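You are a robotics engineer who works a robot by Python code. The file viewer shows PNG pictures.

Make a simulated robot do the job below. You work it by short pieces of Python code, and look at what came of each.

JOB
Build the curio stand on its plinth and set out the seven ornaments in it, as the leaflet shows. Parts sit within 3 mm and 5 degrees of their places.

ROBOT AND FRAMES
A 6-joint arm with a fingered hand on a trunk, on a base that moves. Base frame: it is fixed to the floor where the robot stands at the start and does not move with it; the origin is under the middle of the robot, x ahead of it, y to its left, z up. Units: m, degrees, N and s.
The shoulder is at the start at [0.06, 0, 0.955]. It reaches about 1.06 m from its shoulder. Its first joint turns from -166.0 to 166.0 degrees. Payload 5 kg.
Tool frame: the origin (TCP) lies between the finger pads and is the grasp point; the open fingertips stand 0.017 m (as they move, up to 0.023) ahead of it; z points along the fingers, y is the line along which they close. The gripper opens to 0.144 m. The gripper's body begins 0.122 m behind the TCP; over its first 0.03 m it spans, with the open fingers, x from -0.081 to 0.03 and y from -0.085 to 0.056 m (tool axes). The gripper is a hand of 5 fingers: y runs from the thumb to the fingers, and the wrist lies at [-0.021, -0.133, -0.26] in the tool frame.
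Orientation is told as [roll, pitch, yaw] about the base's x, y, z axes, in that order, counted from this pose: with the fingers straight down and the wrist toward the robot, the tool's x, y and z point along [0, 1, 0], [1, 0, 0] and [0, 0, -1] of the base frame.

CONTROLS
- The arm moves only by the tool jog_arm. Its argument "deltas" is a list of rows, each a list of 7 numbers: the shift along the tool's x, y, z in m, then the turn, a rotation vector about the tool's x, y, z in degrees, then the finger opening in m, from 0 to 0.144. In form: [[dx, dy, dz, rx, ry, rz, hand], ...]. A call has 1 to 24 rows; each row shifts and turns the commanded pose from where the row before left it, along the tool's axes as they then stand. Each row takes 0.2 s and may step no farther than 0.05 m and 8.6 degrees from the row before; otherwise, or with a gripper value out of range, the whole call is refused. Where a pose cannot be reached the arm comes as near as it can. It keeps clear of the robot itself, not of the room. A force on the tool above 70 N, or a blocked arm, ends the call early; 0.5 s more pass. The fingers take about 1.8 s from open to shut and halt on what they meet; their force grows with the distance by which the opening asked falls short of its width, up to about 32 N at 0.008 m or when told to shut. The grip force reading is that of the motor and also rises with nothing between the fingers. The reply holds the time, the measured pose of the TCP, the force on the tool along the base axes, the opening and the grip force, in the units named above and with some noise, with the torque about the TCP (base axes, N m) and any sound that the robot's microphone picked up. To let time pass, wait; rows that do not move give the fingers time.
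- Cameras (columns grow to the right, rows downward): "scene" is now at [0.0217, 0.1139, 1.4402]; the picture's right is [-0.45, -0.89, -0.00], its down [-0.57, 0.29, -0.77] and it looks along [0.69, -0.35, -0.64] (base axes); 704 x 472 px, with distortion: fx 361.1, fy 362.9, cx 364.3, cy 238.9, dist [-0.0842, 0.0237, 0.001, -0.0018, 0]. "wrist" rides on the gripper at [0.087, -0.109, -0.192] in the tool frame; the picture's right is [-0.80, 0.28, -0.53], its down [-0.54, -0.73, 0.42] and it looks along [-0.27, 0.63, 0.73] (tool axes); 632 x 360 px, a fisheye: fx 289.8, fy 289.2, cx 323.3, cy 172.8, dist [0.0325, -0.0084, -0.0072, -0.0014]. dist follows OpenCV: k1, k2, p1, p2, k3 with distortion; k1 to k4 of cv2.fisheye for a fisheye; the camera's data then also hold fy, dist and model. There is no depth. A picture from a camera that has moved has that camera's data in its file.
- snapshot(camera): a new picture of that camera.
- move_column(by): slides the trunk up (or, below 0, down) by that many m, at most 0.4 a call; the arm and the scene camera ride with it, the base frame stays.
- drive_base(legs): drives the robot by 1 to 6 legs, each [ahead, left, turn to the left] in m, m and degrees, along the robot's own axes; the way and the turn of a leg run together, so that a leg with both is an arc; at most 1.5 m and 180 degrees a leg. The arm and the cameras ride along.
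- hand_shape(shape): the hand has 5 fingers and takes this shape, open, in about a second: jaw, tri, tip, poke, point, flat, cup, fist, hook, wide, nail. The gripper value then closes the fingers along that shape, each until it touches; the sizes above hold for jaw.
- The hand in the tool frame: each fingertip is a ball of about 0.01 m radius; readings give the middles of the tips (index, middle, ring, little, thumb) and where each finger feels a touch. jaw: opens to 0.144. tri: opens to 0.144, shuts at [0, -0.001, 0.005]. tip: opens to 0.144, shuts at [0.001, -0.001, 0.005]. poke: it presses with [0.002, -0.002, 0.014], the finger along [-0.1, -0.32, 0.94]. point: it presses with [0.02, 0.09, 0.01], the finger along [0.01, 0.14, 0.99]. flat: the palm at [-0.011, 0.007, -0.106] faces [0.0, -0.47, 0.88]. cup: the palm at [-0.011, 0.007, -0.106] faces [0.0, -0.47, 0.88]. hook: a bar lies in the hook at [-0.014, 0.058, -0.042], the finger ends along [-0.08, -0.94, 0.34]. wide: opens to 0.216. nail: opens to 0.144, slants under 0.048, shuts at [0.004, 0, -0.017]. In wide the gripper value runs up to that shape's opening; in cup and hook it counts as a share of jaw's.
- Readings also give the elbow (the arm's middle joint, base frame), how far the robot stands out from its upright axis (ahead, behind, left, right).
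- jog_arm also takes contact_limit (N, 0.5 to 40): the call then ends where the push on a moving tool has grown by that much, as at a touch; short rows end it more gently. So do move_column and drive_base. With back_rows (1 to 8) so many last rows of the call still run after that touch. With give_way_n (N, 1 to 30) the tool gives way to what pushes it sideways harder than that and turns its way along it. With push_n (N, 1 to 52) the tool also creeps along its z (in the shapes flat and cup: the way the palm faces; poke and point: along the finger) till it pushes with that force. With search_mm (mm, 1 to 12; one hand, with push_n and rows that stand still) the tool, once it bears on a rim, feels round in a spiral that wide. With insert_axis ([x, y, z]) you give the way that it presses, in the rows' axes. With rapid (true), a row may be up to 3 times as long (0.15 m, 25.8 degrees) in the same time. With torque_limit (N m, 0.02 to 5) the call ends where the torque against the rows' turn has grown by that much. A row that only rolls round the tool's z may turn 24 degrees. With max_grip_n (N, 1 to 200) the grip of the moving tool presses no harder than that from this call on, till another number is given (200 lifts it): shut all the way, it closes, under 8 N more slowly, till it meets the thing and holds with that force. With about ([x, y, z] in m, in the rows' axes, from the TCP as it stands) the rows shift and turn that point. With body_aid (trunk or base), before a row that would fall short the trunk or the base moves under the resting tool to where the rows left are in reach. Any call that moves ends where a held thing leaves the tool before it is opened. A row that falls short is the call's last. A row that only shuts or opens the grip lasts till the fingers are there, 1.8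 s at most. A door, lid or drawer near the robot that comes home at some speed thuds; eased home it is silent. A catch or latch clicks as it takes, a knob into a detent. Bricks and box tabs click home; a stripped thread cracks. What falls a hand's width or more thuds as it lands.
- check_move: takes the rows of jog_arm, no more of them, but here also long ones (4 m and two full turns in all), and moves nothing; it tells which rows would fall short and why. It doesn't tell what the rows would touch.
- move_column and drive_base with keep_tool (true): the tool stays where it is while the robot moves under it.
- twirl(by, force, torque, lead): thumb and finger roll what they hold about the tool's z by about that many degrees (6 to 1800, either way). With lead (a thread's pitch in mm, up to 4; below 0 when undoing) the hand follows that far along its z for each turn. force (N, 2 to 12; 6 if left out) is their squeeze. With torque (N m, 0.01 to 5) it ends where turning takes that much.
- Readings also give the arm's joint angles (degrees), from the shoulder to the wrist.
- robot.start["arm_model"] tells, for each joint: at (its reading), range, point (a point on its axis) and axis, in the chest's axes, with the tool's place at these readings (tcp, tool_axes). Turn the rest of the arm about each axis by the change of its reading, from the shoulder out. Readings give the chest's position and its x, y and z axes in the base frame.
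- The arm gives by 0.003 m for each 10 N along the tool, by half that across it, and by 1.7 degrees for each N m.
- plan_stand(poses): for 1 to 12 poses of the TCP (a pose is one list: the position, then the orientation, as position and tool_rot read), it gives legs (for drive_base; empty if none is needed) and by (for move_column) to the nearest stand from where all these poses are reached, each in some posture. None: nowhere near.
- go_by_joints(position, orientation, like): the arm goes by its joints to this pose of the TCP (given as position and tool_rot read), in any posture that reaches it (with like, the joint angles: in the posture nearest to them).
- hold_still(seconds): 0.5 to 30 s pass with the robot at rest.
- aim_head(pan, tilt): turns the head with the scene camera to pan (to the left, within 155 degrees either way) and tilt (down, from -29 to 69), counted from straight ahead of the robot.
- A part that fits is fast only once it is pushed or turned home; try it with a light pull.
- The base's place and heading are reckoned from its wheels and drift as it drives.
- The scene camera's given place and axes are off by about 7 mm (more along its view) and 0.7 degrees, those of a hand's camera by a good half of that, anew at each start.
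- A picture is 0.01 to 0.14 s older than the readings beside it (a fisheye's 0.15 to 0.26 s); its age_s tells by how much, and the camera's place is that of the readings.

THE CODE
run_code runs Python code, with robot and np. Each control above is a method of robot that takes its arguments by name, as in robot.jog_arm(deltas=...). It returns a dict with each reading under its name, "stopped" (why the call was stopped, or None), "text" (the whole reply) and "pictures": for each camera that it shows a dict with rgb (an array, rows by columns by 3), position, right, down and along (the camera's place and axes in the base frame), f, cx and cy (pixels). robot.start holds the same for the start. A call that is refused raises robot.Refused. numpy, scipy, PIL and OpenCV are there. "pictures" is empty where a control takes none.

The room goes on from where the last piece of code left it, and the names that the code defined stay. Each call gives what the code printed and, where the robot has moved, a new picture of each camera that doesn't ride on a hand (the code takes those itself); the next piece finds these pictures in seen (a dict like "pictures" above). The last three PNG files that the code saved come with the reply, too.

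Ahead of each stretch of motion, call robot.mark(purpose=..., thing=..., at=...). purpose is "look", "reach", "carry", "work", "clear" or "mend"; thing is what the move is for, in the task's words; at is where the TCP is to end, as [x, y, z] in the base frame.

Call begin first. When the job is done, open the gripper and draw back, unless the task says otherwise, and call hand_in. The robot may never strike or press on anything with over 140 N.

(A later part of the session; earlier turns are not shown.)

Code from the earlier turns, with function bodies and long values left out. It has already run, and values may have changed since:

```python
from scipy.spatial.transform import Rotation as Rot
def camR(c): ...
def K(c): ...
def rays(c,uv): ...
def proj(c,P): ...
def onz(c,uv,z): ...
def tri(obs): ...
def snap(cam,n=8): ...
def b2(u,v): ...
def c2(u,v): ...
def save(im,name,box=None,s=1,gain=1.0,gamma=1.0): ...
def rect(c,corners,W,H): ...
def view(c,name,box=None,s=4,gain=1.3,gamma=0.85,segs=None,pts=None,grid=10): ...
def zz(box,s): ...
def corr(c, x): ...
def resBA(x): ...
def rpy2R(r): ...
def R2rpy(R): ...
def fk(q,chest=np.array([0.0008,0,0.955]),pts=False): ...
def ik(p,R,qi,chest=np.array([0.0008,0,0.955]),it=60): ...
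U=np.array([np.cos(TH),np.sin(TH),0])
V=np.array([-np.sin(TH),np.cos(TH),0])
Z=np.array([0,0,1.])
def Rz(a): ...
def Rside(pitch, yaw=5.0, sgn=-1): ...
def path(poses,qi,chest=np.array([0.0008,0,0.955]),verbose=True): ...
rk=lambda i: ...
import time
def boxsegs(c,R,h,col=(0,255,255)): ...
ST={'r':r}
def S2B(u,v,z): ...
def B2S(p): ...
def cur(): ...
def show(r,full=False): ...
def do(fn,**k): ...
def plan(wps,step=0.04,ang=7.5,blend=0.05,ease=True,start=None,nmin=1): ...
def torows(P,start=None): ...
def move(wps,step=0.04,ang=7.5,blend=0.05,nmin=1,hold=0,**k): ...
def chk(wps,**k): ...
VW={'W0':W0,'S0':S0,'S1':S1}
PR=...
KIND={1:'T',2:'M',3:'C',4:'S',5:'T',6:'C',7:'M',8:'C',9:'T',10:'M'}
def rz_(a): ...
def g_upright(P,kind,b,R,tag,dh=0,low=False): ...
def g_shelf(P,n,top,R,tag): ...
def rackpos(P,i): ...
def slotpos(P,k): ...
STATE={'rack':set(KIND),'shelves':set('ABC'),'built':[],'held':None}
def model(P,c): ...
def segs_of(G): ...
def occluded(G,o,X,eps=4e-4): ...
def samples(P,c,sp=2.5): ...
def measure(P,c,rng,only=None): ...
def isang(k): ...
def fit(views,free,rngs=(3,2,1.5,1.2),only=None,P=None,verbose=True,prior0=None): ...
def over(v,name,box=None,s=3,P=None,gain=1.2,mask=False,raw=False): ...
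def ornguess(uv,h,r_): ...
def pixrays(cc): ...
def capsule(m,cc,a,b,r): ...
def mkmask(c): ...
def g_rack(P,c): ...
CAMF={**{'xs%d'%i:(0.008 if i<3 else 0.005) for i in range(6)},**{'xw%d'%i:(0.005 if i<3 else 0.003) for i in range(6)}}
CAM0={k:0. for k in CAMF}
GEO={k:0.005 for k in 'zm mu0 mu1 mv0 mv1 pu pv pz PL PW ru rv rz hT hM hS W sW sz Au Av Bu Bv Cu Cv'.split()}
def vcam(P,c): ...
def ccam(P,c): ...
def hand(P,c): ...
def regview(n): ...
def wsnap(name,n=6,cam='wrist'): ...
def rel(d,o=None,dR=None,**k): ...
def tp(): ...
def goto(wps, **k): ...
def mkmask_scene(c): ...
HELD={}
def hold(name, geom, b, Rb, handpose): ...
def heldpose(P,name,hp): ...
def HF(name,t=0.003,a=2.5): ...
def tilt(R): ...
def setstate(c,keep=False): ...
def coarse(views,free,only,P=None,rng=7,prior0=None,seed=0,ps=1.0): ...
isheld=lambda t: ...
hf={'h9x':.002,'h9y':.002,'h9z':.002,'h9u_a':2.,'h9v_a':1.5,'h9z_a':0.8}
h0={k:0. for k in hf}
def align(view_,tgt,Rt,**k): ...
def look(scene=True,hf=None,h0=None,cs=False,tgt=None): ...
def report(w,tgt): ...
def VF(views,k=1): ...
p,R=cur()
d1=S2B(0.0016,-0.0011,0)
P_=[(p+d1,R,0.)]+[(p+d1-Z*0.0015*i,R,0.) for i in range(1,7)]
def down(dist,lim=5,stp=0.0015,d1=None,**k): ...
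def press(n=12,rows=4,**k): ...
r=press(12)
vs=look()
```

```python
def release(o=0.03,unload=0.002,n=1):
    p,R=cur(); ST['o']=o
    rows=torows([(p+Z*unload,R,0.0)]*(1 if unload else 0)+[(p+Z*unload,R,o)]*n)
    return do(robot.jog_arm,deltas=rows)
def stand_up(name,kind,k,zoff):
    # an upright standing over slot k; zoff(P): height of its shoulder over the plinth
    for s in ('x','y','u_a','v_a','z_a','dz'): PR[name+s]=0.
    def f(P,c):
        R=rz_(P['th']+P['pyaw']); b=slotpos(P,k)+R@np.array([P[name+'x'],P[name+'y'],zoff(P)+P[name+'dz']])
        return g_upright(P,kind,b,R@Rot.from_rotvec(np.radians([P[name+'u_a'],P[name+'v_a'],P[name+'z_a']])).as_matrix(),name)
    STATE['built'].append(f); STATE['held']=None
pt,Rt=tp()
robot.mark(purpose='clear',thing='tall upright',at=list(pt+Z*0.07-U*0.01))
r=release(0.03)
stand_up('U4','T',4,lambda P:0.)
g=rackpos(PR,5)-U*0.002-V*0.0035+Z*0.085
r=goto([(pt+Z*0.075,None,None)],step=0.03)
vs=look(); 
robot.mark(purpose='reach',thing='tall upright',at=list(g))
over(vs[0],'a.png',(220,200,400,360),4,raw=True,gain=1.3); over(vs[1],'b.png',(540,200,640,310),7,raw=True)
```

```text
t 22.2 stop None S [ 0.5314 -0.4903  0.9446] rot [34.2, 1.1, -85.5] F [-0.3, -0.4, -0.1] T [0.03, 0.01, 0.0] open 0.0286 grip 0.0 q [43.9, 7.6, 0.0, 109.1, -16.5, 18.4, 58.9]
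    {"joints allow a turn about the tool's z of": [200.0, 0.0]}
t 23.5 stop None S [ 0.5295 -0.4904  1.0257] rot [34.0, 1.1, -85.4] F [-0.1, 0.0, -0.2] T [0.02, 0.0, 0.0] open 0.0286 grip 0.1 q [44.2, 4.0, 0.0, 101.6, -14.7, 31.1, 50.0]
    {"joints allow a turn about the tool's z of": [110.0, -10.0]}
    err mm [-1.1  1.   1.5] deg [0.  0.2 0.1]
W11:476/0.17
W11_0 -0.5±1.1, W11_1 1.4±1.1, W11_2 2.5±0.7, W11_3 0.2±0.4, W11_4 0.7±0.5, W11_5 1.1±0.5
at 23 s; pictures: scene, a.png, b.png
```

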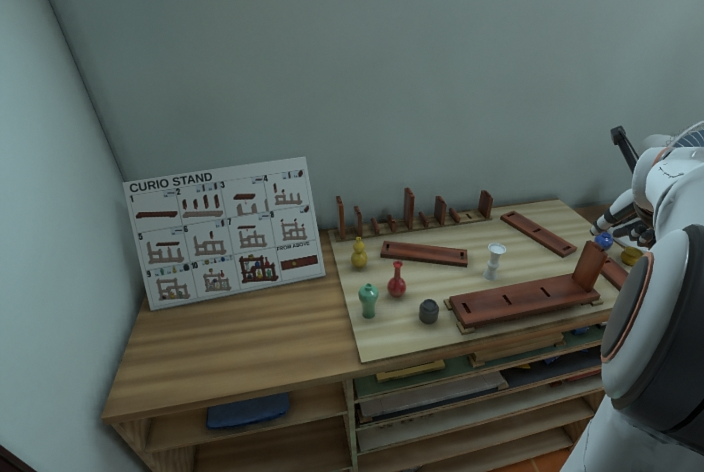

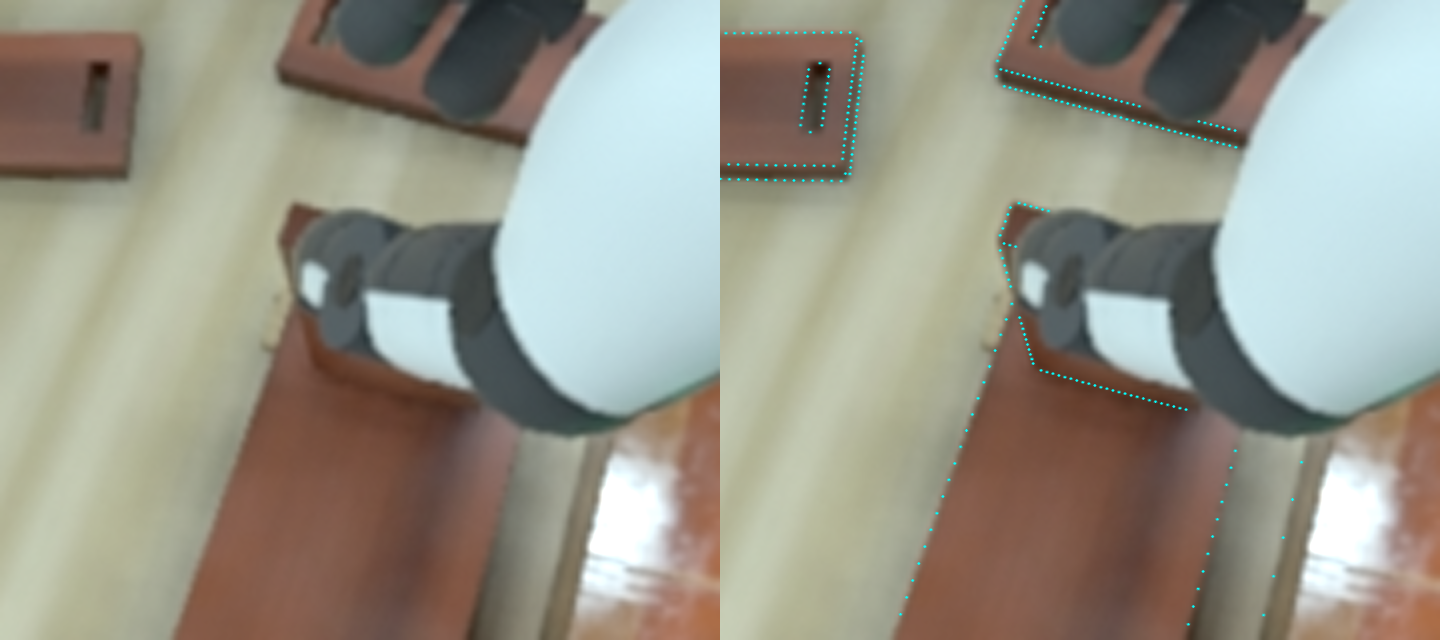

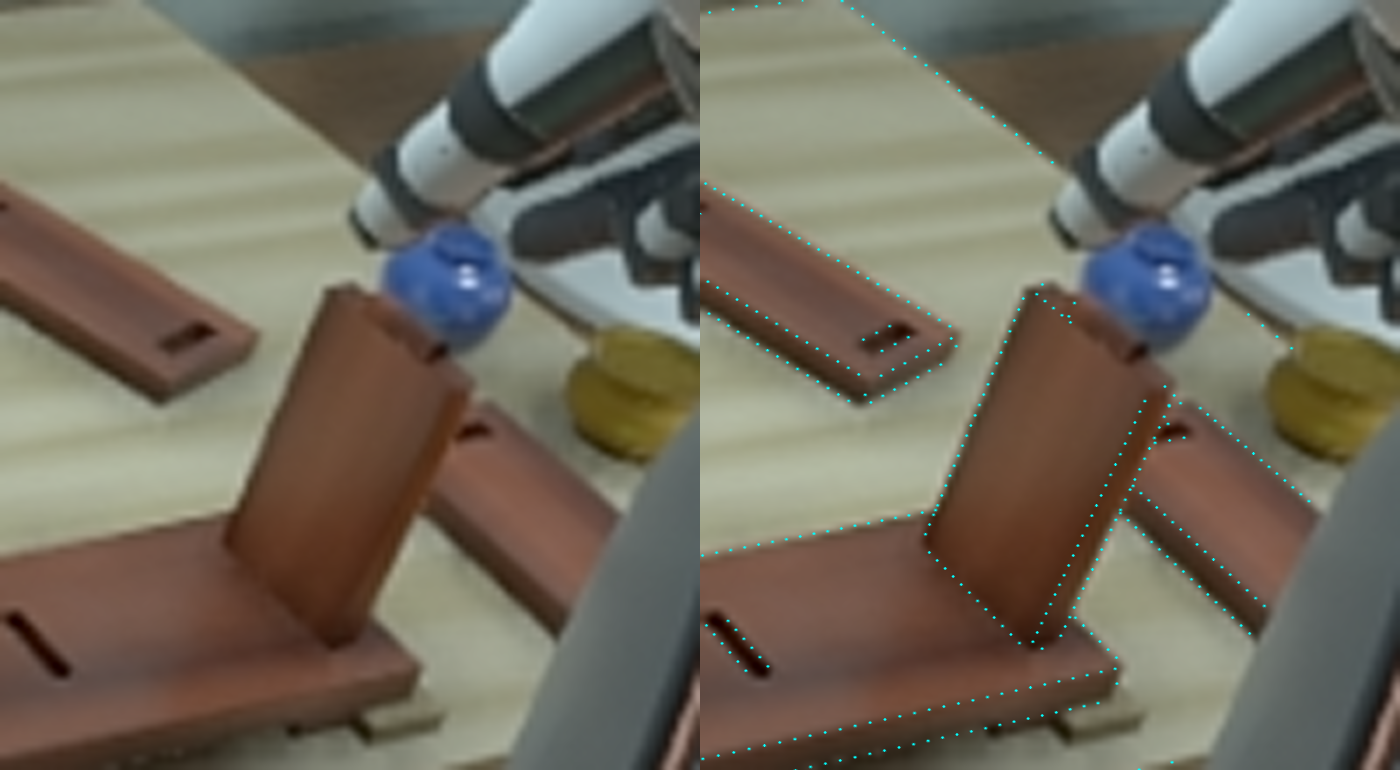

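```python
import inspect
def fit(views,free,rngs=(3,2,1.5,1.2),only=None,P=None,verbose=True,prior0=None,extra=None,hide=True):
    P=PR if P is None else P; ks=list(free); x0=np.array([(prior0 or {}).get(k,P[k]) for k in ks]); sg=np.array([free[k] for k in ks]); x=np.array([P[k] for k in ks])
    st=np.array([1e-3 if isang(k) else 1e-5 for k in ks])
    own=[k.split('_')[0] if k.split('_')[0] in VW else None for k in ks]
    for rng in rngs:
        M=[measure(P,VW[v],rng,only) for v in views]
        def res(x,o=None,base=None):
            Pp=dict(P); Pp.update(zip(ks,x)); out=[]
            for j,(v,m) in enumerate(zip(views,M)):
                c=VW[v]
                if o is not None and o!=v and o!=c.get('hv'): out.append(base[j]); continue
                if len(m['t'])==0: out.append(np.zeros(0)); continue
                S=segs_of(model(Pp,c)); X=S[m['idx'],0]+(S[m['idx'],1]-S[m['idx'],0])*m['t'][:,None]
                out.append(((proj(ccam(Pp,c),X)-m['m'])*m['n']).sum(1))
            out.append(np.array(extra(Pp),float) if extra else np.zeros(0)); return out
        w0=np.concatenate([m['w']/np.sqrt(1+np.bincount(m['idx'])[m['idx']]/5) for m in M if len(m['t'])])/0.35
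        b0=res(x); r0=np.concatenate(b0); ne=len(b0[-1]); nw=len(w0)
        J=np.array([(np.concatenate(res(x+np.eye(len(x))[i]*st[i],own[i],b0))-r0)/st[i] for i in range(len(x))]).T; dx=np.zeros(len(x))
        for it in range(8):
            rr=r0+J@dx; w=np.r_[w0/np.sqrt(1+(rr[:nw]/(0.3*rng))**2),np.ones(ne)]
            A=np.r_[J*w[:,None],np.diag(1/sg)]; dx=np.linalg.lstsq(A,-np.r_[r0*w,(x-x0)/sg],rcond=None)[0]
        x=x+dx; P.update(zip(ks,map(float,x)))
    C=np.linalg.inv(A.T@A); sd=np.sqrt(np.diag(C)); rr=r0+J@dx; ST['cov']=(ks,C)
    if verbose:
        j=0; t=[]
        for v,m in zip(views,M): n=len(m['t']); t.append('%s:%d/%.2f'%(v,n,np.median(np.abs(rr[j:j+n]))*1.48 if n else 0)); j+=n
        print(' '.join(t),'extra',np.round(rr[nw:],1) if ne else '',', '.join(('%s %.2f±%.2f'%(k,a,b)) if isang(k) else '%s %.1f±%.1f'%(k,a*1e3,b*1e3) for k,a,b,o in zip(ks,x,sd,own) if o is None or not hide))
# the plinth may shift a little between its corner stops: one offset for each epoch
def epP(P,c):
    e=c['state'].get('ep')
    if e is None: return P
    P=dict(P); P['pu']+=P[e+'du']; P['pv']+=P[e+'dv']; P['pyaw']+=P[e+'yaw']; return P
model0=model
def model(P,c): return model0(epP(P,c),c)
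def epoch(e):
    o=STATE.get('ep')
    for k in ('du','dv','yaw'): PR[e+k]=PR[o+k] if o else 0.
    STATE['ep']=e
def EF(e,t=0.001,a=0.3): return {e+'du':t,e+'dv':t,e+'yaw':a}
def NOW(P=None): return epP(P or PR,{'state':STATE})
epoch('e1')
for v in ('W9','S9','W10','S10','W11','S11'): VW[v]['state']['ep']='e1'
def ex1(P):
    p4,R4=hand(P,VW['W4']); b,Rb=heldpose(P,'h9',(p4,R4)); b9,_=heldpose(P,'h9',hand(P,VW['W9'])); s=slotpos(epP(P,VW['W9']),4)
    d=B2S(b9-s); e=B2S(b-rackpos(P,9))
    return [e[2]/4e-4,e[0]/1e-3,d[2]/3e-4,d[0]/5e-4,d[1]/5e-4,(P['hT']-P['hM']-0.040)/5e-4]
VW['W4']['state']['rack']=set(KIND)-{9}; setstate(VW['W4'],keep=True)
allv=['S0','S1','S2','W0','W1','W2','W3','W4','W5','S5','W6','S6','W7','S7','W9','S9','W11','S11']
t0=time.time()
fit(allv,{**GEO,**CAMF,**VF([v for v in allv if v[0]=='W']),**hf,**EF('e1'),'U4u_a':1.,'U4v_a':1.},rngs=(1.5,1.2,1.0),prior0={**CAM0,**h0},extra=ex1); print(time.time()-t0)
for w in ('W5','W6','W7','W9'): report(w,slotpos(epP(PR,VW[w]),4))
for w in [v for v in allv if v[0]=='W']:
    c=VW[w]; p,R=hand(PR,c); pf,Rf=fk(c['r']['joint angles'],np.zeros(3)); Rch=np.array(c['r']['chest axes']).T; pf=Rch@pf+c['r']['chest position']
    print(w,'pic-cam',np.round(B2S(p-c['tcp'][0])*1e3,1),'pic-read',np.round(B2S(p-c['read'][0])*1e3,1),'pic-fk',np.round(B2S(p-pf)*1e3,1),'rot',np.round(B2S(np.degrees(Rot.from_matrix(R@c['read'][1].T).as_rotvec())),2))
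```

```text
S0:813/0.14 S1:922/0.13 S2:374/0.15 W0:712/0.20 W1:791/0.22 W2:241/0.26 W3:233/0.22 W4:136/0.20 W5:543/0.20 S5:826/0.15 W6:549/0.19 S6:821/0.14 W7:555/0.17 S7:814/0.15 W9:540/0.19 S9:805/0.14 W11:476/0.17 S11:826/0.14 extra [-0.3  1.  -0.6  0.   0.3 -0.1] zm 839.9±1.2, mu0 468.0±0.6, mu1 938.2±0.7, mv0 62.3±0.7, mv1 -737.5±0.8, pu 532.7±0.6, pv -337.4±0.6, pz 864.1±1.2, PL 343.6±0.3, PW 83.5±0.1, ru 898.1±0.6, rv 28.4±0.9, rz 849.1±1.2, hT 109.3±0.3, hM 69.3±0.3, hS 25.1±0.5, W 54.8±0.2, sW 59.3±0.1, sz 853.7±1.2, Au 756.8±0.5, Av -172.1±0.8, Bu 772.5±0.8, Bv -529.6±0.8, Cu 550.4±0.8, Cv -621.4±0.7, PT 15.8±0.3, SL 30.8±0.2, SW 8.4±0.1, T 11.4±0.1, TL 28.5±0.3, TW 7.7±0.1, TH 4.9±0.1, sT 13.1±0.1, sE 13.8±0.1, th 5.17±0.06, pyaw -0.01±0.05, ryaw -0.11±0.06, Ayaw -24.13±0.11, Byaw -72.45±0.08, Cyaw -90.84±0.16, xs0 7.0±0.5, xs1 -14.7±0.9, xs2 7.8±0.6, xs3 -0.3±0.7, xs4 4.0±1.1, xs5 -0.4±0.8, xw0 -3.5±1.2, xw1 3.5±1.2, xw2 -1.3±1.2, xw3 -1.7±0.8, xw4 -1.9±0.9, xw5 1.1±1.0, h9x 0.3±0.8, h9y 2.4±0.7, h9z 0.8±1.2, h9u_a -0.60±0.15, h9v_a -0.74±0.15, h9z_a 0.59±0.23, e1du 0.0±0.2, e1dv -0.0±0.2, e1yaw 0.02±0.08, U4u_a -0.06±0.23, U4v_a 0.21±0.20
10.911130666732788
part - target mm [ 4.9 -1.7 29.6] tilt [-0.09 -1.11  0.83]
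part - target mm [-3.1  2.6 14.2] tilt [0.72 0.15 0.22]
part - target mm [-2.6  2.5  8.2] tilt [0.74 0.33 0.29]
part - target mm [ 0.   0.2 -0.2] tilt [0.74 0.33 0.23]
W0 pic-cam [-0.7  0.2  0.8] pic-read [ 2.  -0.1  2.2] pic-fk [ 0.  -1.6  0.2] rot [-0.1  -0.08 -0.13]
W1 pic-cam [0.2 0.2 0.1] pic-read [0.7 0.3 1.2] pic-fk [ 0.3 -0.6 -0.5] rot [-0.05 -0.08  0.02]
W2 pic-cam [-0.4  0.3 -1.3] pic-read [-0.2  1.8 -1. ] pic-fk [-0.   0.4 -1. ] rot [0.12 0.28 0.04]
W3 pic-cam [ 0.7 -0.6 -1. ] pic-read [0.6 1.8 0.6] pic-fk [ 1.2  0.4 -1. ] rot [-0.2   0.16  0.17]
W4 pic-cam [-0.5 -0.2 -0.7] pic-read [-0.1  1.8 -0.2] pic-fk [0.6 0.6 1.2] rot [-0.06  0.02  0.17]
W5 pic-cam [-0.3 -0.3  1.6] pic-read [2.1 0.7 1.5] pic-fk [ 2.4 -0.2  0.9] rot [ 0.01 -0.15  0.14]
W6 pic-cam [ 0.8 -0.6  2.5] pic-read [2.5 0.3 2.8] pic-fk [ 1.6 -0.2  1.6] rot [ 0.01 -0.09  0.02]
W7 pic-cam [-0.2  1.1 -0.7] pic-read [0.2 0.6 0.9] pic-fk [ 1.   0.3 -1.1] rot [ 0.03  0.1  -0.  ]
W9 pic-cam [ 0.9  0.6 -0. ] pic-read [1.5 1.1 0.8] pic-fk [ 0.7 -0.3 -0.8] rot [0.02 0.1  0.04]
W11 pic-cam [-0.4  0.2 -0.8] pic-read [ 0.8 -0.7 -0.5] pic-fk [ 0.9  0.4 -1.2] rot [-0.03  0.06 -0.11]
at 23 s; pictures: none, as the robot has not moved
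```

```python
def VF(views,k=1): return {n+'_%d'%i:k*(0.0022 if i<3 else 0.0011) for n in views for i in range(6)}
R35=Rside(35,PR['th'])
def reach_rack(i,h,thing,R=None,via=(),o=0.028,du=-0.002):
    R=R35 if R is None else R; g=rackpos(PR,i)+U*du-V*0.0035+Z*h
    robot.mark(purpose='reach',thing=thing,at=list(g))
    r=goto(list(via)+[(g-U*0.035+Z*0.075,R,o),(g,R,o)],blend=0.04)
    vs=look(scene=False); p,Rh=hand(PR,VW[vs[0]]); print('hand - aim',np.round(B2S(p-g)*1e3,1),np.round(B2S(np.degrees(Rot.from_matrix(Rh@R.T).as_rotvec())),2),'touch',r.get('touch'))
    over(vs[0],'a.png',(220,150,400,360),4,raw=True,gain=1.6); return g,vs[0]
g,w=reach_rack(5,0.085,'tall upright')
```

```text
t 27.0 stop None S [ 0.8965 -0.1732  0.932 ] rot [35.1, 0.0, -84.9] F [0.6, 0.2, 0.6] T [-0.02, 0.01, -0.01] open 0.0269 grip 0.0 q [-2.0, 40.9, 0.0, 63.3, -64.3, 59.1, 106.9]
    {"joints allow a turn about the tool's z of": [30.0, -50.0]}
    err mm [ 1.4  1.  -1.8] deg [-0.03 -0.05  0.01]
W12:676/0.29 extra  
hand - aim [ 0.6  3.9 -1.4] [-0.02  0.31 -0.24] touch None
at 27 s; pictures: scene, a.png
```

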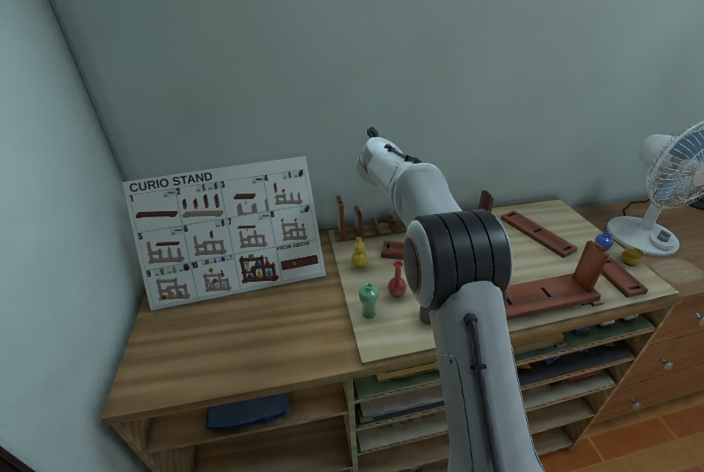

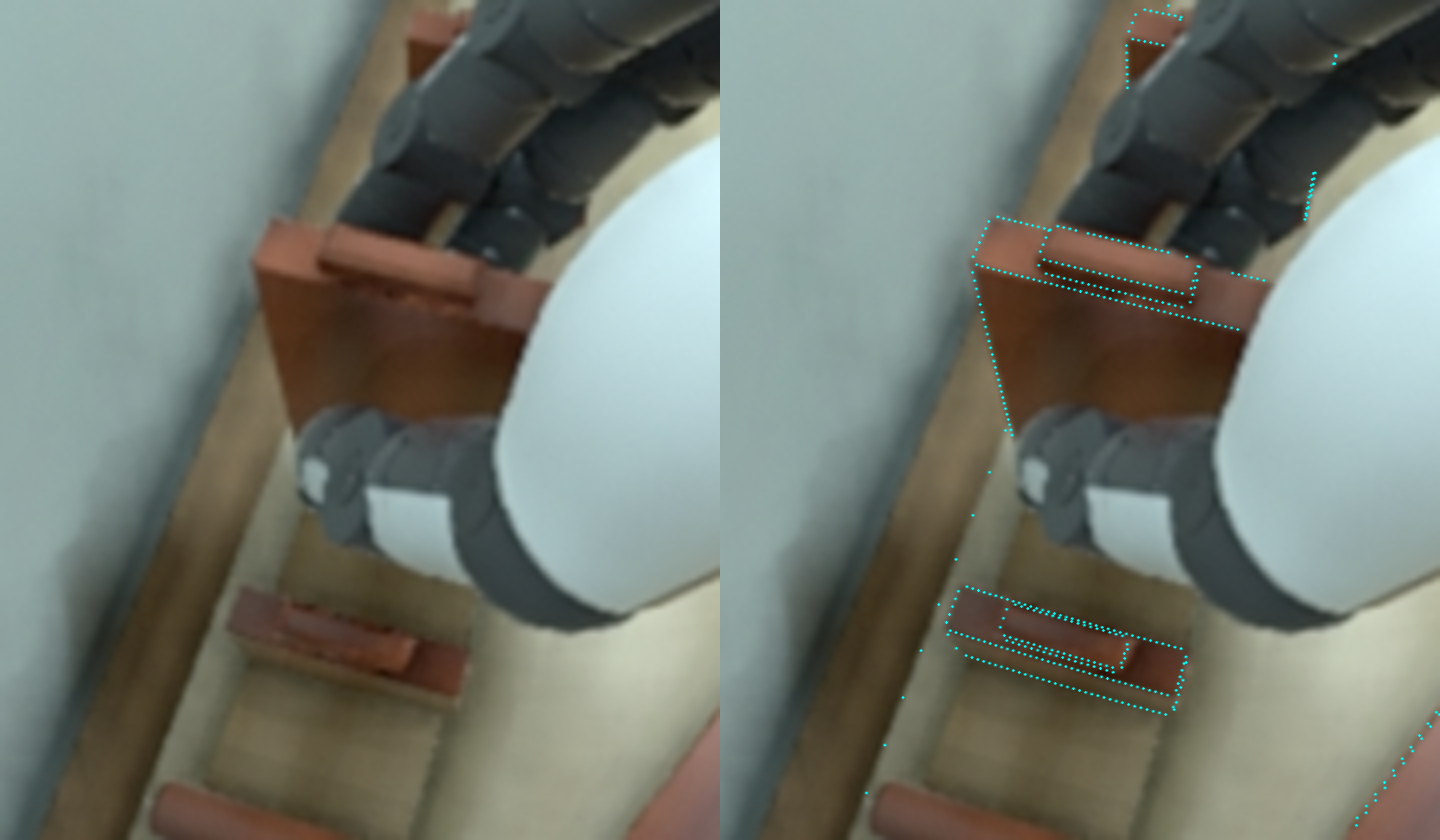

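```python
def grasp(w,g,R=None,f=18,pre=0.02):
    ph,Rh=hand(PR,VW[w]); p,Rc=cur(); dR=np.eye(3) if R is None else R@Rh.T; q=p+g-ph; ST['o']=0.0
    rows=torows([(q,dR@Rc,pre),(q,dR@Rc,0.),(q,dR@Rc,0.)]); r=do(robot.jog_arm,deltas=rows,max_grip_n=f); print('   tips',r['fingertips']); return r
def gofrom(w,wps,**k):
    p,R=cur(); pt,Rt=hand(PR,VW[w])
    return move([(np.array(x[0])-pt+p,None if x[1] is None else x[1]@Rt.T@R,x[2]) for x in wps],**k)
r=grasp(w,g,R35)
STATE['rack'].discard(5); 
vs=look(scene=False); w=vs[0]
hold('h5',lambda P,b,R:g_upright(P,'T',b,R,'held',low=True),rackpos(PR,5),rz_(PR['th']),hand(PR,VW[w])); setstate(VW[w])
print(HELD['h5'][1].T@HELD['h5'][0])
over(w,'a.png',(220,150,400,360),4,raw=True,gain=1.6)
```

```text
t 28.6 stop None S [ 0.8952 -0.1786  0.9338] rot [35.7, -0.2, -84.5] F [0.9, -0.2, -0.4] T [0.0, -0.04, 0.01] open 0.0058 grip 18.2 q [-1.5, 40.4, 0.0, 64.2, -64.2, 57.5, 107.4]
    {'mean force': [-0.28, 0.3, 0.44], 'touch': [[0.0133, 0.0058, 0.0062], [-0.0129, 0.0045, 0.0047], None, None, [-0.0002, -0.0068, 0.0055]], "joints allow a turn about the tool's z of": [30.0, -50.0]}
   tips [[0.0127, 0.0117, 0.0058], [-0.0129, 0.0131, 0.0049], [-0.0353, -0.0106, -0.0816], [-0.0507, -0.0108, -0.0909], [-0.0001, -0.0153, 0.0036]]
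W13:601/0.26 extra  
[ 0.0016  0.005  -0.0834]
at 29 s; pictures: scene, a.png
```

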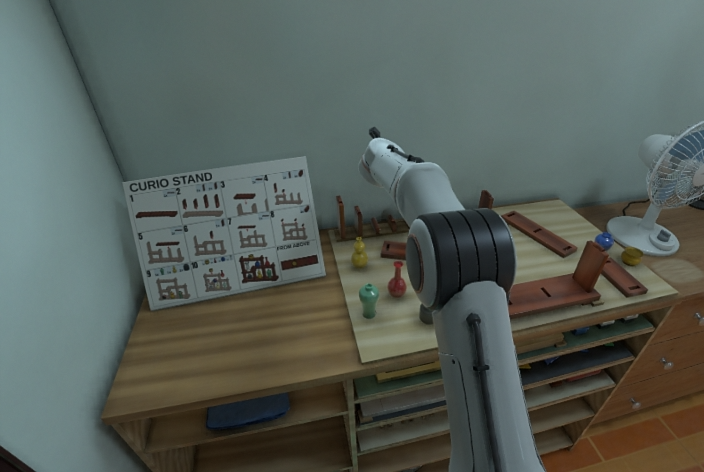

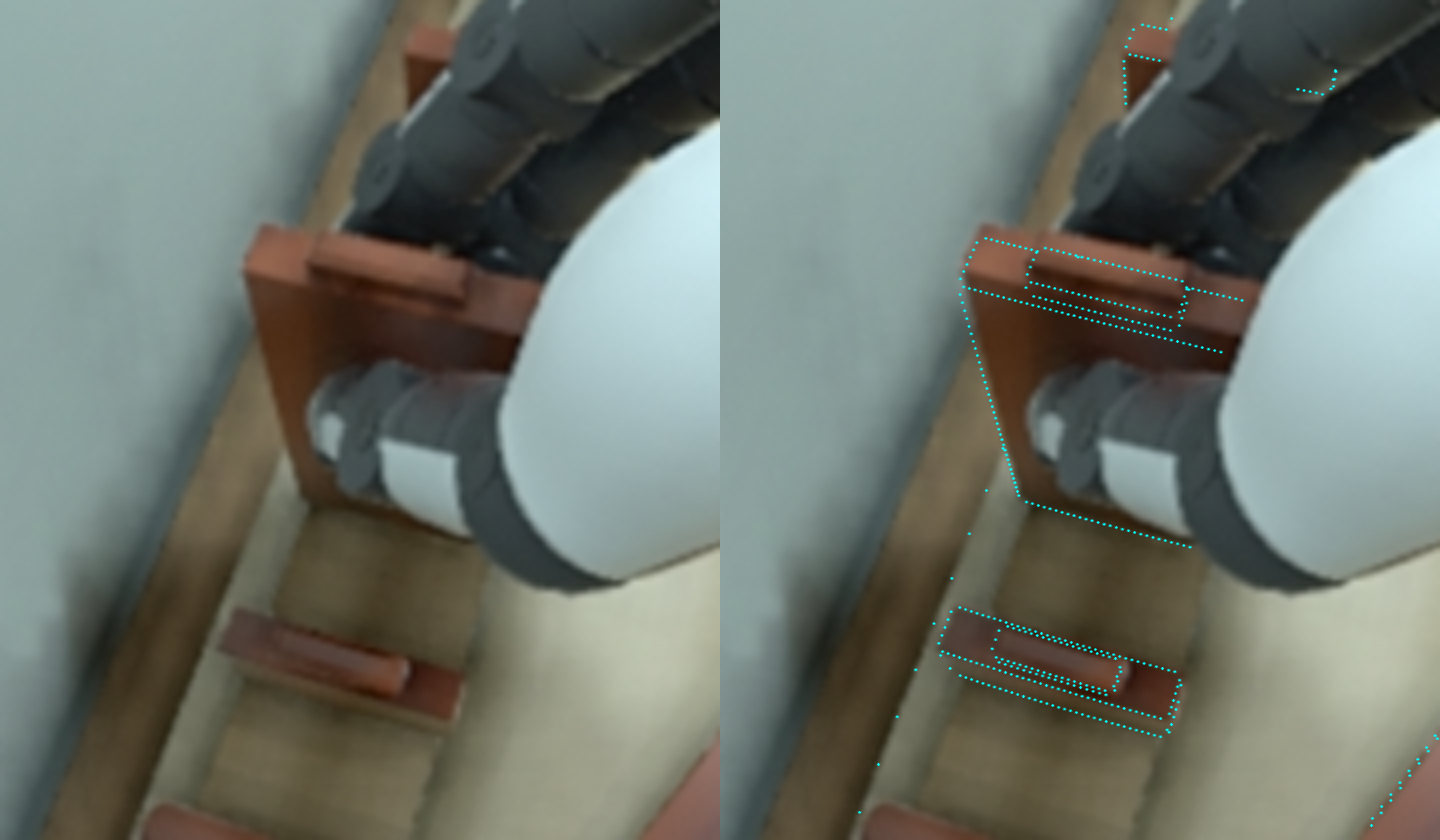

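```python
def carry(w,tgt,thing,hover=0.018,zc=0.955,via=None,R=None,Rt=None,lift=0.012):
    """tgt: where the held part's origin is to go; zc: height of that origin on the way"""
    R=R35 if R is None else R; ph,Rh=hand(PR,VW[w]); b,Rb=heldpose(PR,STATE['hname'],(ph,Rh)); off=R@Rh.T@(ph-b)
    robot.mark(purpose='carry',thing=thing,at=list(tgt+off))
    p,Rc=cur(); rows=torows([(p+Z*lift*.3,Rc,0.),(p+Z*lift,Rc,0.)])
    a=b.copy(); a[2]=max(zc,b[2]+0.04); e=tgt.copy(); e[2]=max(zc,tgt[2]+hover+0.03)
    W_=[a+(ph-b)]+[x+off for x in (via or [])]+[e+off,tgt+Z*hover+off]
    wps=[(x-ph+p,(Rc if i==0 else R@Rh.T@Rc),0.) for i,x in enumerate(W_)]
    st=(p+Z*lift,Rc); rows+=torows(plan(wps,blend=0.04,start=st),start=st)
    for i in range(0,len(rows),24):
        r=do(robot.jog_arm,deltas=rows[i:i+24])
        if r['stopped']: break
    return r
def heldprior(name,r):
    t=r.get('touch'); yc=((t[0][1]+(t[1] or t[0])[1])/2+t[4][1])/2
    tt,Rr=HELD[name]; y0=(Rr.T@tt)[1]; return -yc+0.0002-y0
def measure_held(tgt,scene=True,y0=None,hf=None,vs0=()):
    n=STATE['hname']; vs=look(scene=scene)
    hf=hf or {n+'x':.001,n+'y':.001,n+'z':.0007,n+'u_a':2.,n+'v_a':1.2,n+'z_a':0.8}; h0={k:0. for k in hf}; h0[n+'y']=heldprior(n,ST['r']) if y0 is None else y0
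    if not vs0:
        PR[n+'y']=h0[n+'y']
        for it in range(2): coarse(vs,hf,isheld,prior0=h0,ps=3)
    al=list(vs0)+vs
    fit(al,{**hf,**VF([v for v in al if v[0]=='W'])},rngs=(1.2,1.0,1.0),prior0={**CAM0,**h0}); print('y0',h0[n+'y']); report(vs[0],tgt)
    over(vs[0],'a.png',(230,170,400,340),4,raw=True,gain=1.3)
    if scene: q=proj(ccam(PR,VW[vs[1]]),tgt)[0]; over(vs[1],'b.png',(q[0]-45,q[1]-75,q[0]+55,q[1]+25),7,raw=True)
    return vs
t3=slotpos(NOW(),3)
r=carry(w,t3+V*0.003,'tall upright')
vs=measure_held(t3)
```

```text
t 32.6 stop None S [ 0.5307 -0.391   0.9686] rot [35.3, 0.1, -85.0] F [-0.3, 0.2, -1.2] T [-0.01, 0.0, -0.02] open 0.005 grip 18.1 q [34.9, -5.1, 0.0, 120.8, -37.2, 21.3, 83.2]
    {'touch': [[0.0118, 0.0038, 0.0058], [-0.0132, 0.0052, 0.0043], None, None, [-0.0004, -0.0065, 0.0051]], "joints allow a turn about the tool's z of": [190.0, -10.0]}
W14:582/0.25 extra  
coarse n 221 score 209.6 (was 137.6) h5x 1.0, h5y -3.4, h5z -0.3, h5u_a 0.72, h5v_a 1.81, h5z_a 1.67
coarse n 235 score 224.5 (was 222.1) h5x 0.9, h5y -3.4, h5z -0.1, h5u_a 0.59, h5v_a 1.75, h5z_a 1.50
W14:700/0.27 S14:703/0.15 extra  h5x 1.0±0.2, h5y -3.7±0.3, h5z -0.5±0.5, h5u_a 0.70±0.14, h5v_a 1.89±0.26, h5z_a 2.10±0.39
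y0 -0.0038498508125460553
part - target mm [-2.7  0.3 22.7] tilt [1.09 1.99 1.63]
at 33 s; pictures: scene, a.png, b.png
```

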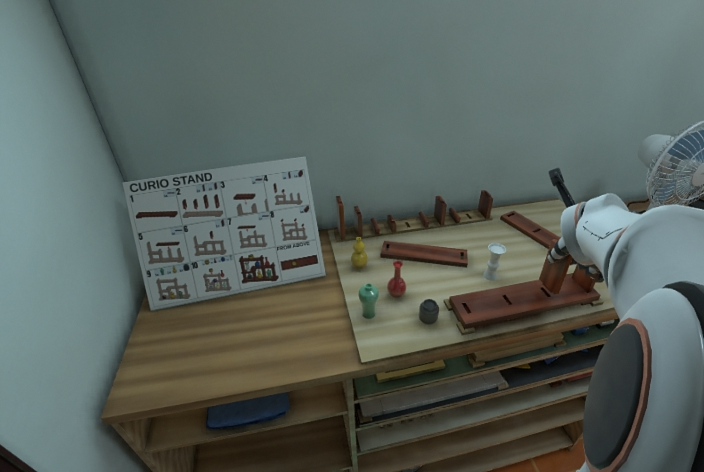

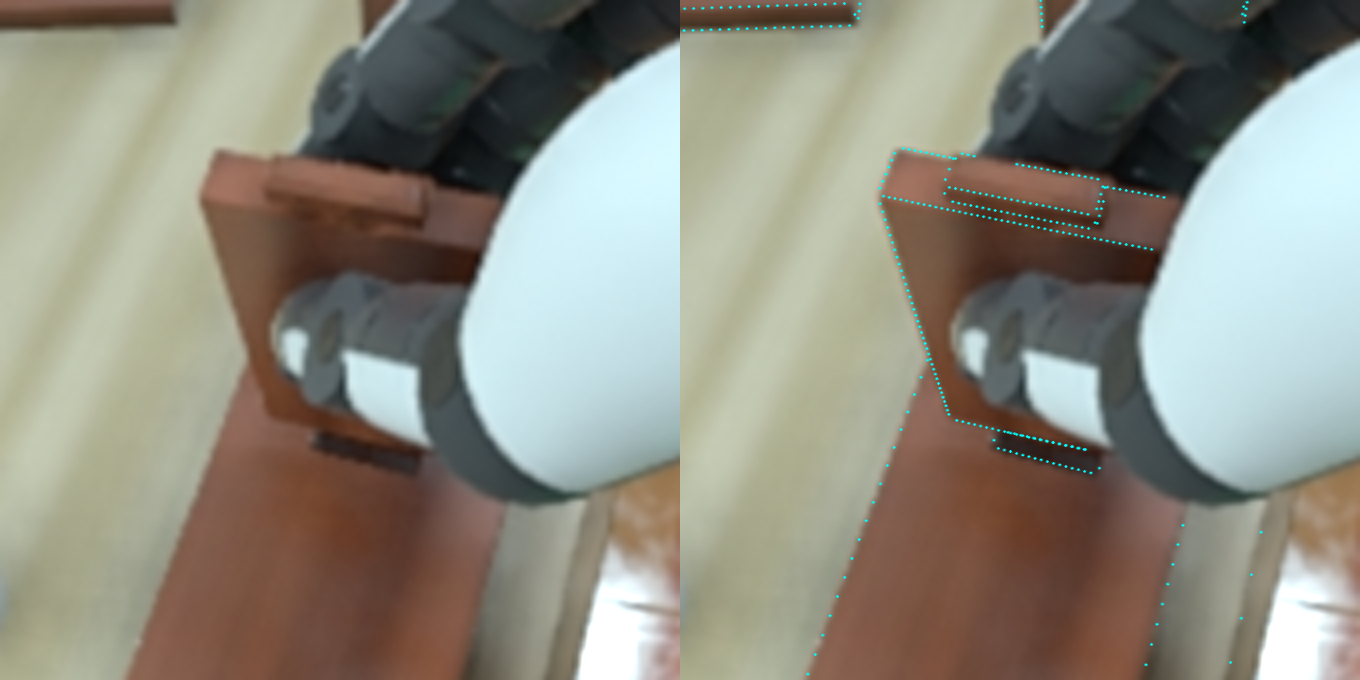

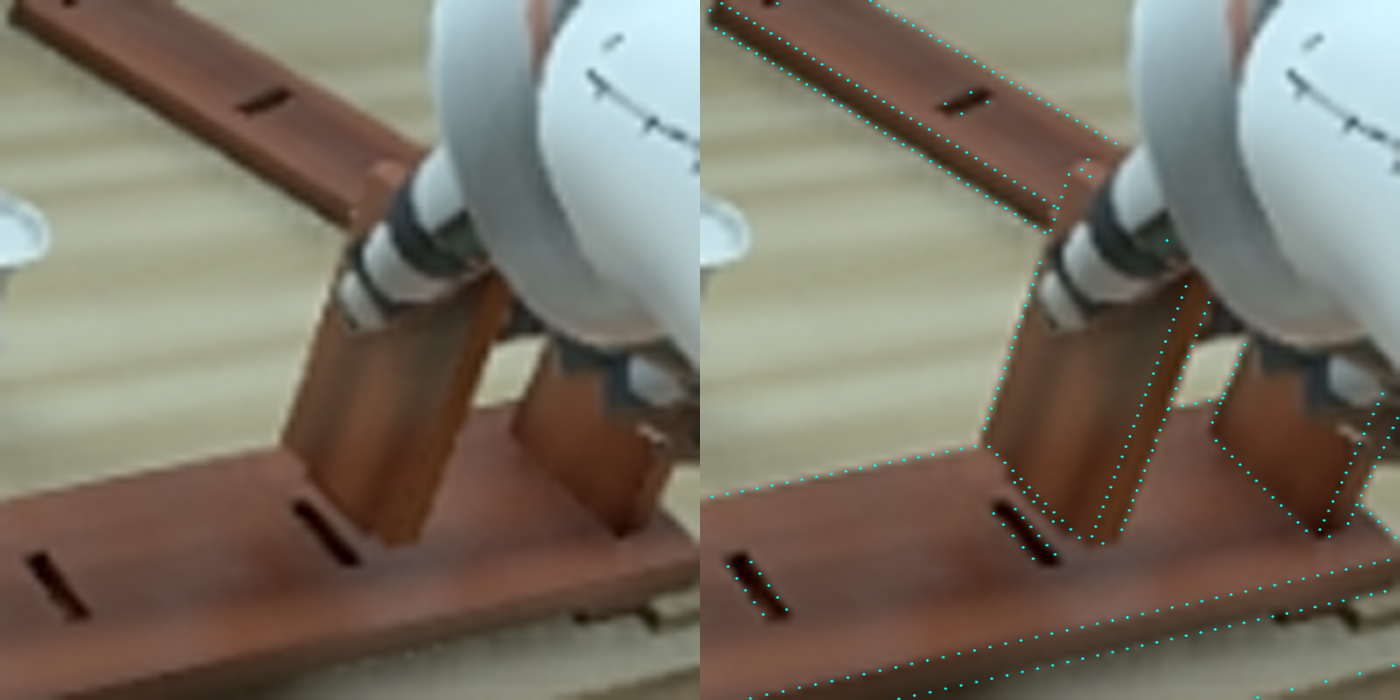

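```python
RT=rz_(NOW()['th']+NOW()['pyaw'])
r=align(vs[0],t3+Z*0.009,RT,step=0.008)
vs2=measure_held(t3,vs0=vs)
```

```text
t 33.5 stop None S [ 0.5304 -0.3902  0.9533] rot [37.1, -0.9, -86.4] F [-0.9, 1.3, -0.5] T [0.01, 0.01, -0.01] open 0.005 grip 18.0 q [34.2, -5.1, 0.0, 124.1, -50.3, 17.4, 100.2]
    {'touch': [[0.0122, 0.0036, 0.0059], [-0.0131, 0.0048, 0.0053], None, None, [0.0004, -0.0073, 0.0043]], "joints allow a turn about the tool's z of": [200.0, -10.0]}
    err mm [-0.1 -0.5 -1.6] deg [0.06 0.21 0.24]
W15:601/0.27 extra  
W14:698/0.26 S14:702/0.15 W15:718/0.28 S15:673/0.17 extra  h5x 1.0±0.2, h5y -3.6±0.3, h5z -0.4±0.5, h5u_a 0.60±0.11, h5v_a 1.75±0.18, h5z_a 2.56±0.26
y0 -0.003299850812546055
part - target mm [-1.6  0.6  7.9] tilt [0.01 0.58 0.94]
at 34 s; pictures: scene, a.png, b.png
```

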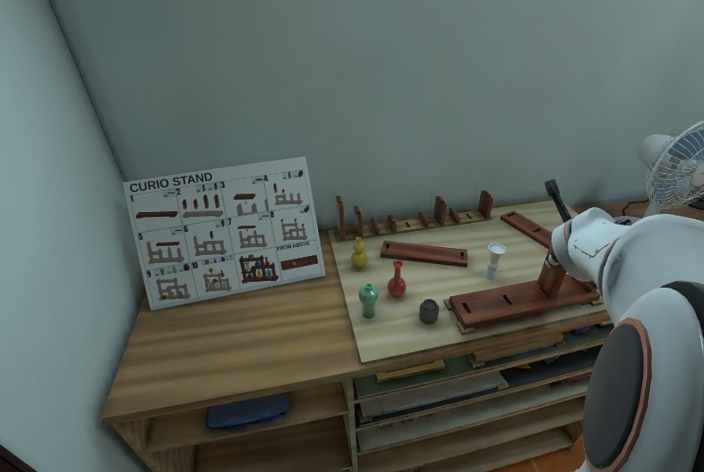

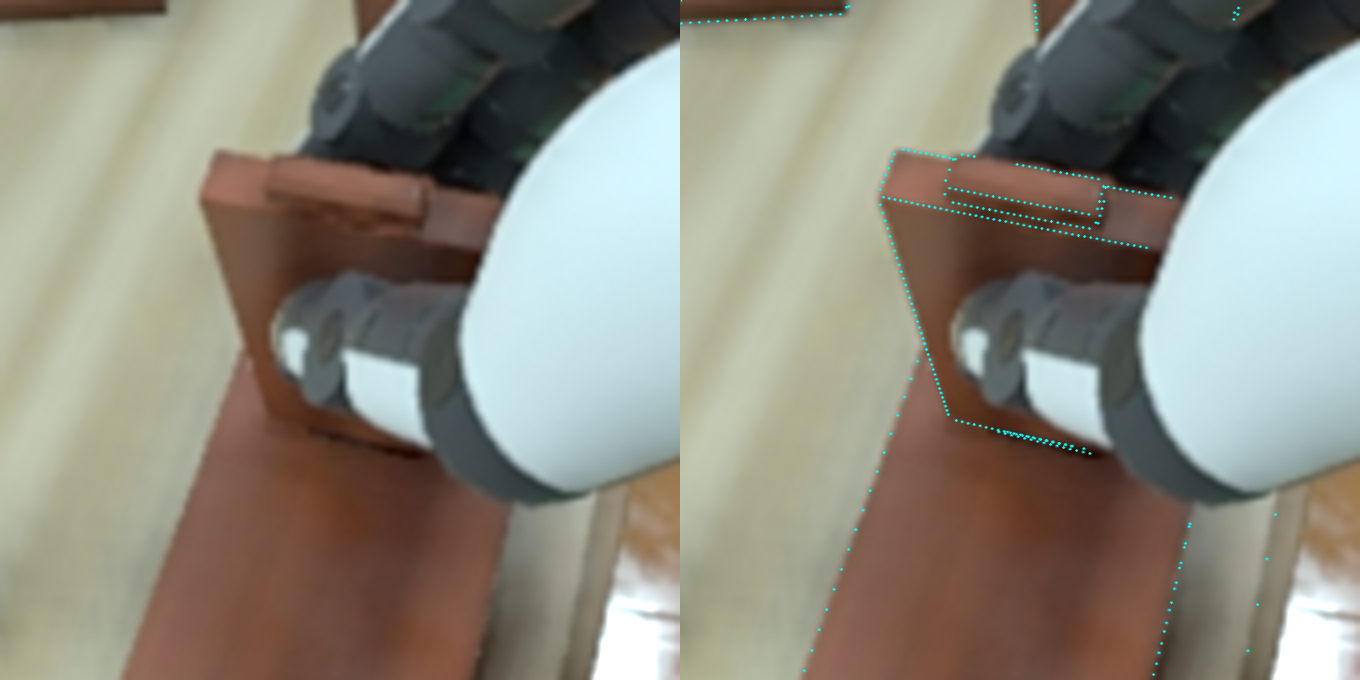

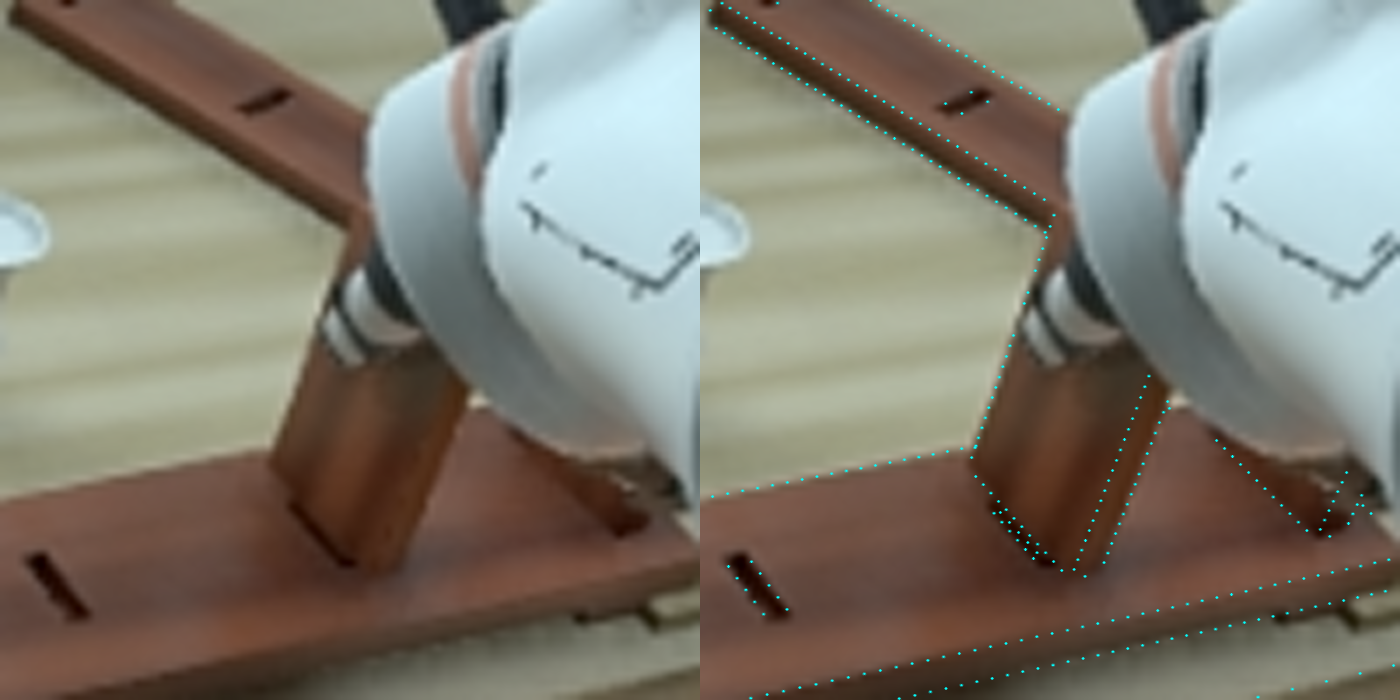

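```python
def insert(w,tgt,Rt,lim=6,over_=0.006,stp=0.002,rot=True):
    hp=hand(PR,VW[w]); b,Rb=heldpose(PR,STATE['hname'],hp); dR=Rt@Rb.T if rot else np.eye(3); p,R=cur(); h=b[2]-tgt[2]
    q=p+tgt+Z*h+dR@(hp[0]-b)-hp[0]; n=int(np.ceil((h+over_)/stp))
    P_=[(q-Z*0.0005,dR@R,ST['o'])]+[(q-Z*(h+over_)*i/n,dR@R,ST['o']) for i in range(1,n+1)]
    r=do(robot.jog_arm,deltas=torows(P_),contact_limit=lim); print('    moved',np.round(B2S(cur()[0]-p)*1e3,1),'to go was',round(h*1e3,1)); return r
def check(tgt,scene=True):
    vs=look(scene=scene); report(vs[0],tgt)
    over(vs[0],'a.png',(230,170,400,340),4,raw=True,gain=1.3)
    if scene: q=proj(ccam(PR,VW[vs[1]]),tgt)[0]; over(vs[1],'b.png',(q[0]-45,q[1]-75,q[0]+55,q[1]+25),7,raw=True)
    return vs
r=insert(vs2[0],t3,RT); vs=check(t3)
```

```text
t 35.5 stop stopped in row 7: the force on the tool changed by as much as was asked; the commanded pose now lies on the row's line, as far along as the tool got S [ 0.5321 -0.3919  0.9461] rot [37.6, -1.0, -87.3] F [-1.9, 0.3, 2.0] T [0.01, 0.04, 0.0] open 0.0063 grip 18.0 q [33.8, -4.5, 0.0, 124.7, -56.4, 17.2, 107.5]
    {'touch': [[0.0129, 0.0052, 0.0052], [-0.0116, 0.0046, 0.0052], None, None, [0.0004, -0.007, 0.0054]], "joints allow a turn about the tool's z of": [200.0, -10.0], 'stopped in row 7': "the force on the tool changed by as much as was asked; the commanded pose now lies on the row's line, as far along as the tool got"}
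    moved [ 1.7 -1.7 -7.2] to go was 7.9
W16:596/0.19 extra  
part - target mm [ 1.2 -1.2 -0.6] tilt [-0.19 -0.36 -0.22]
at 36 s; pictures: scene, a.png, b.png
```

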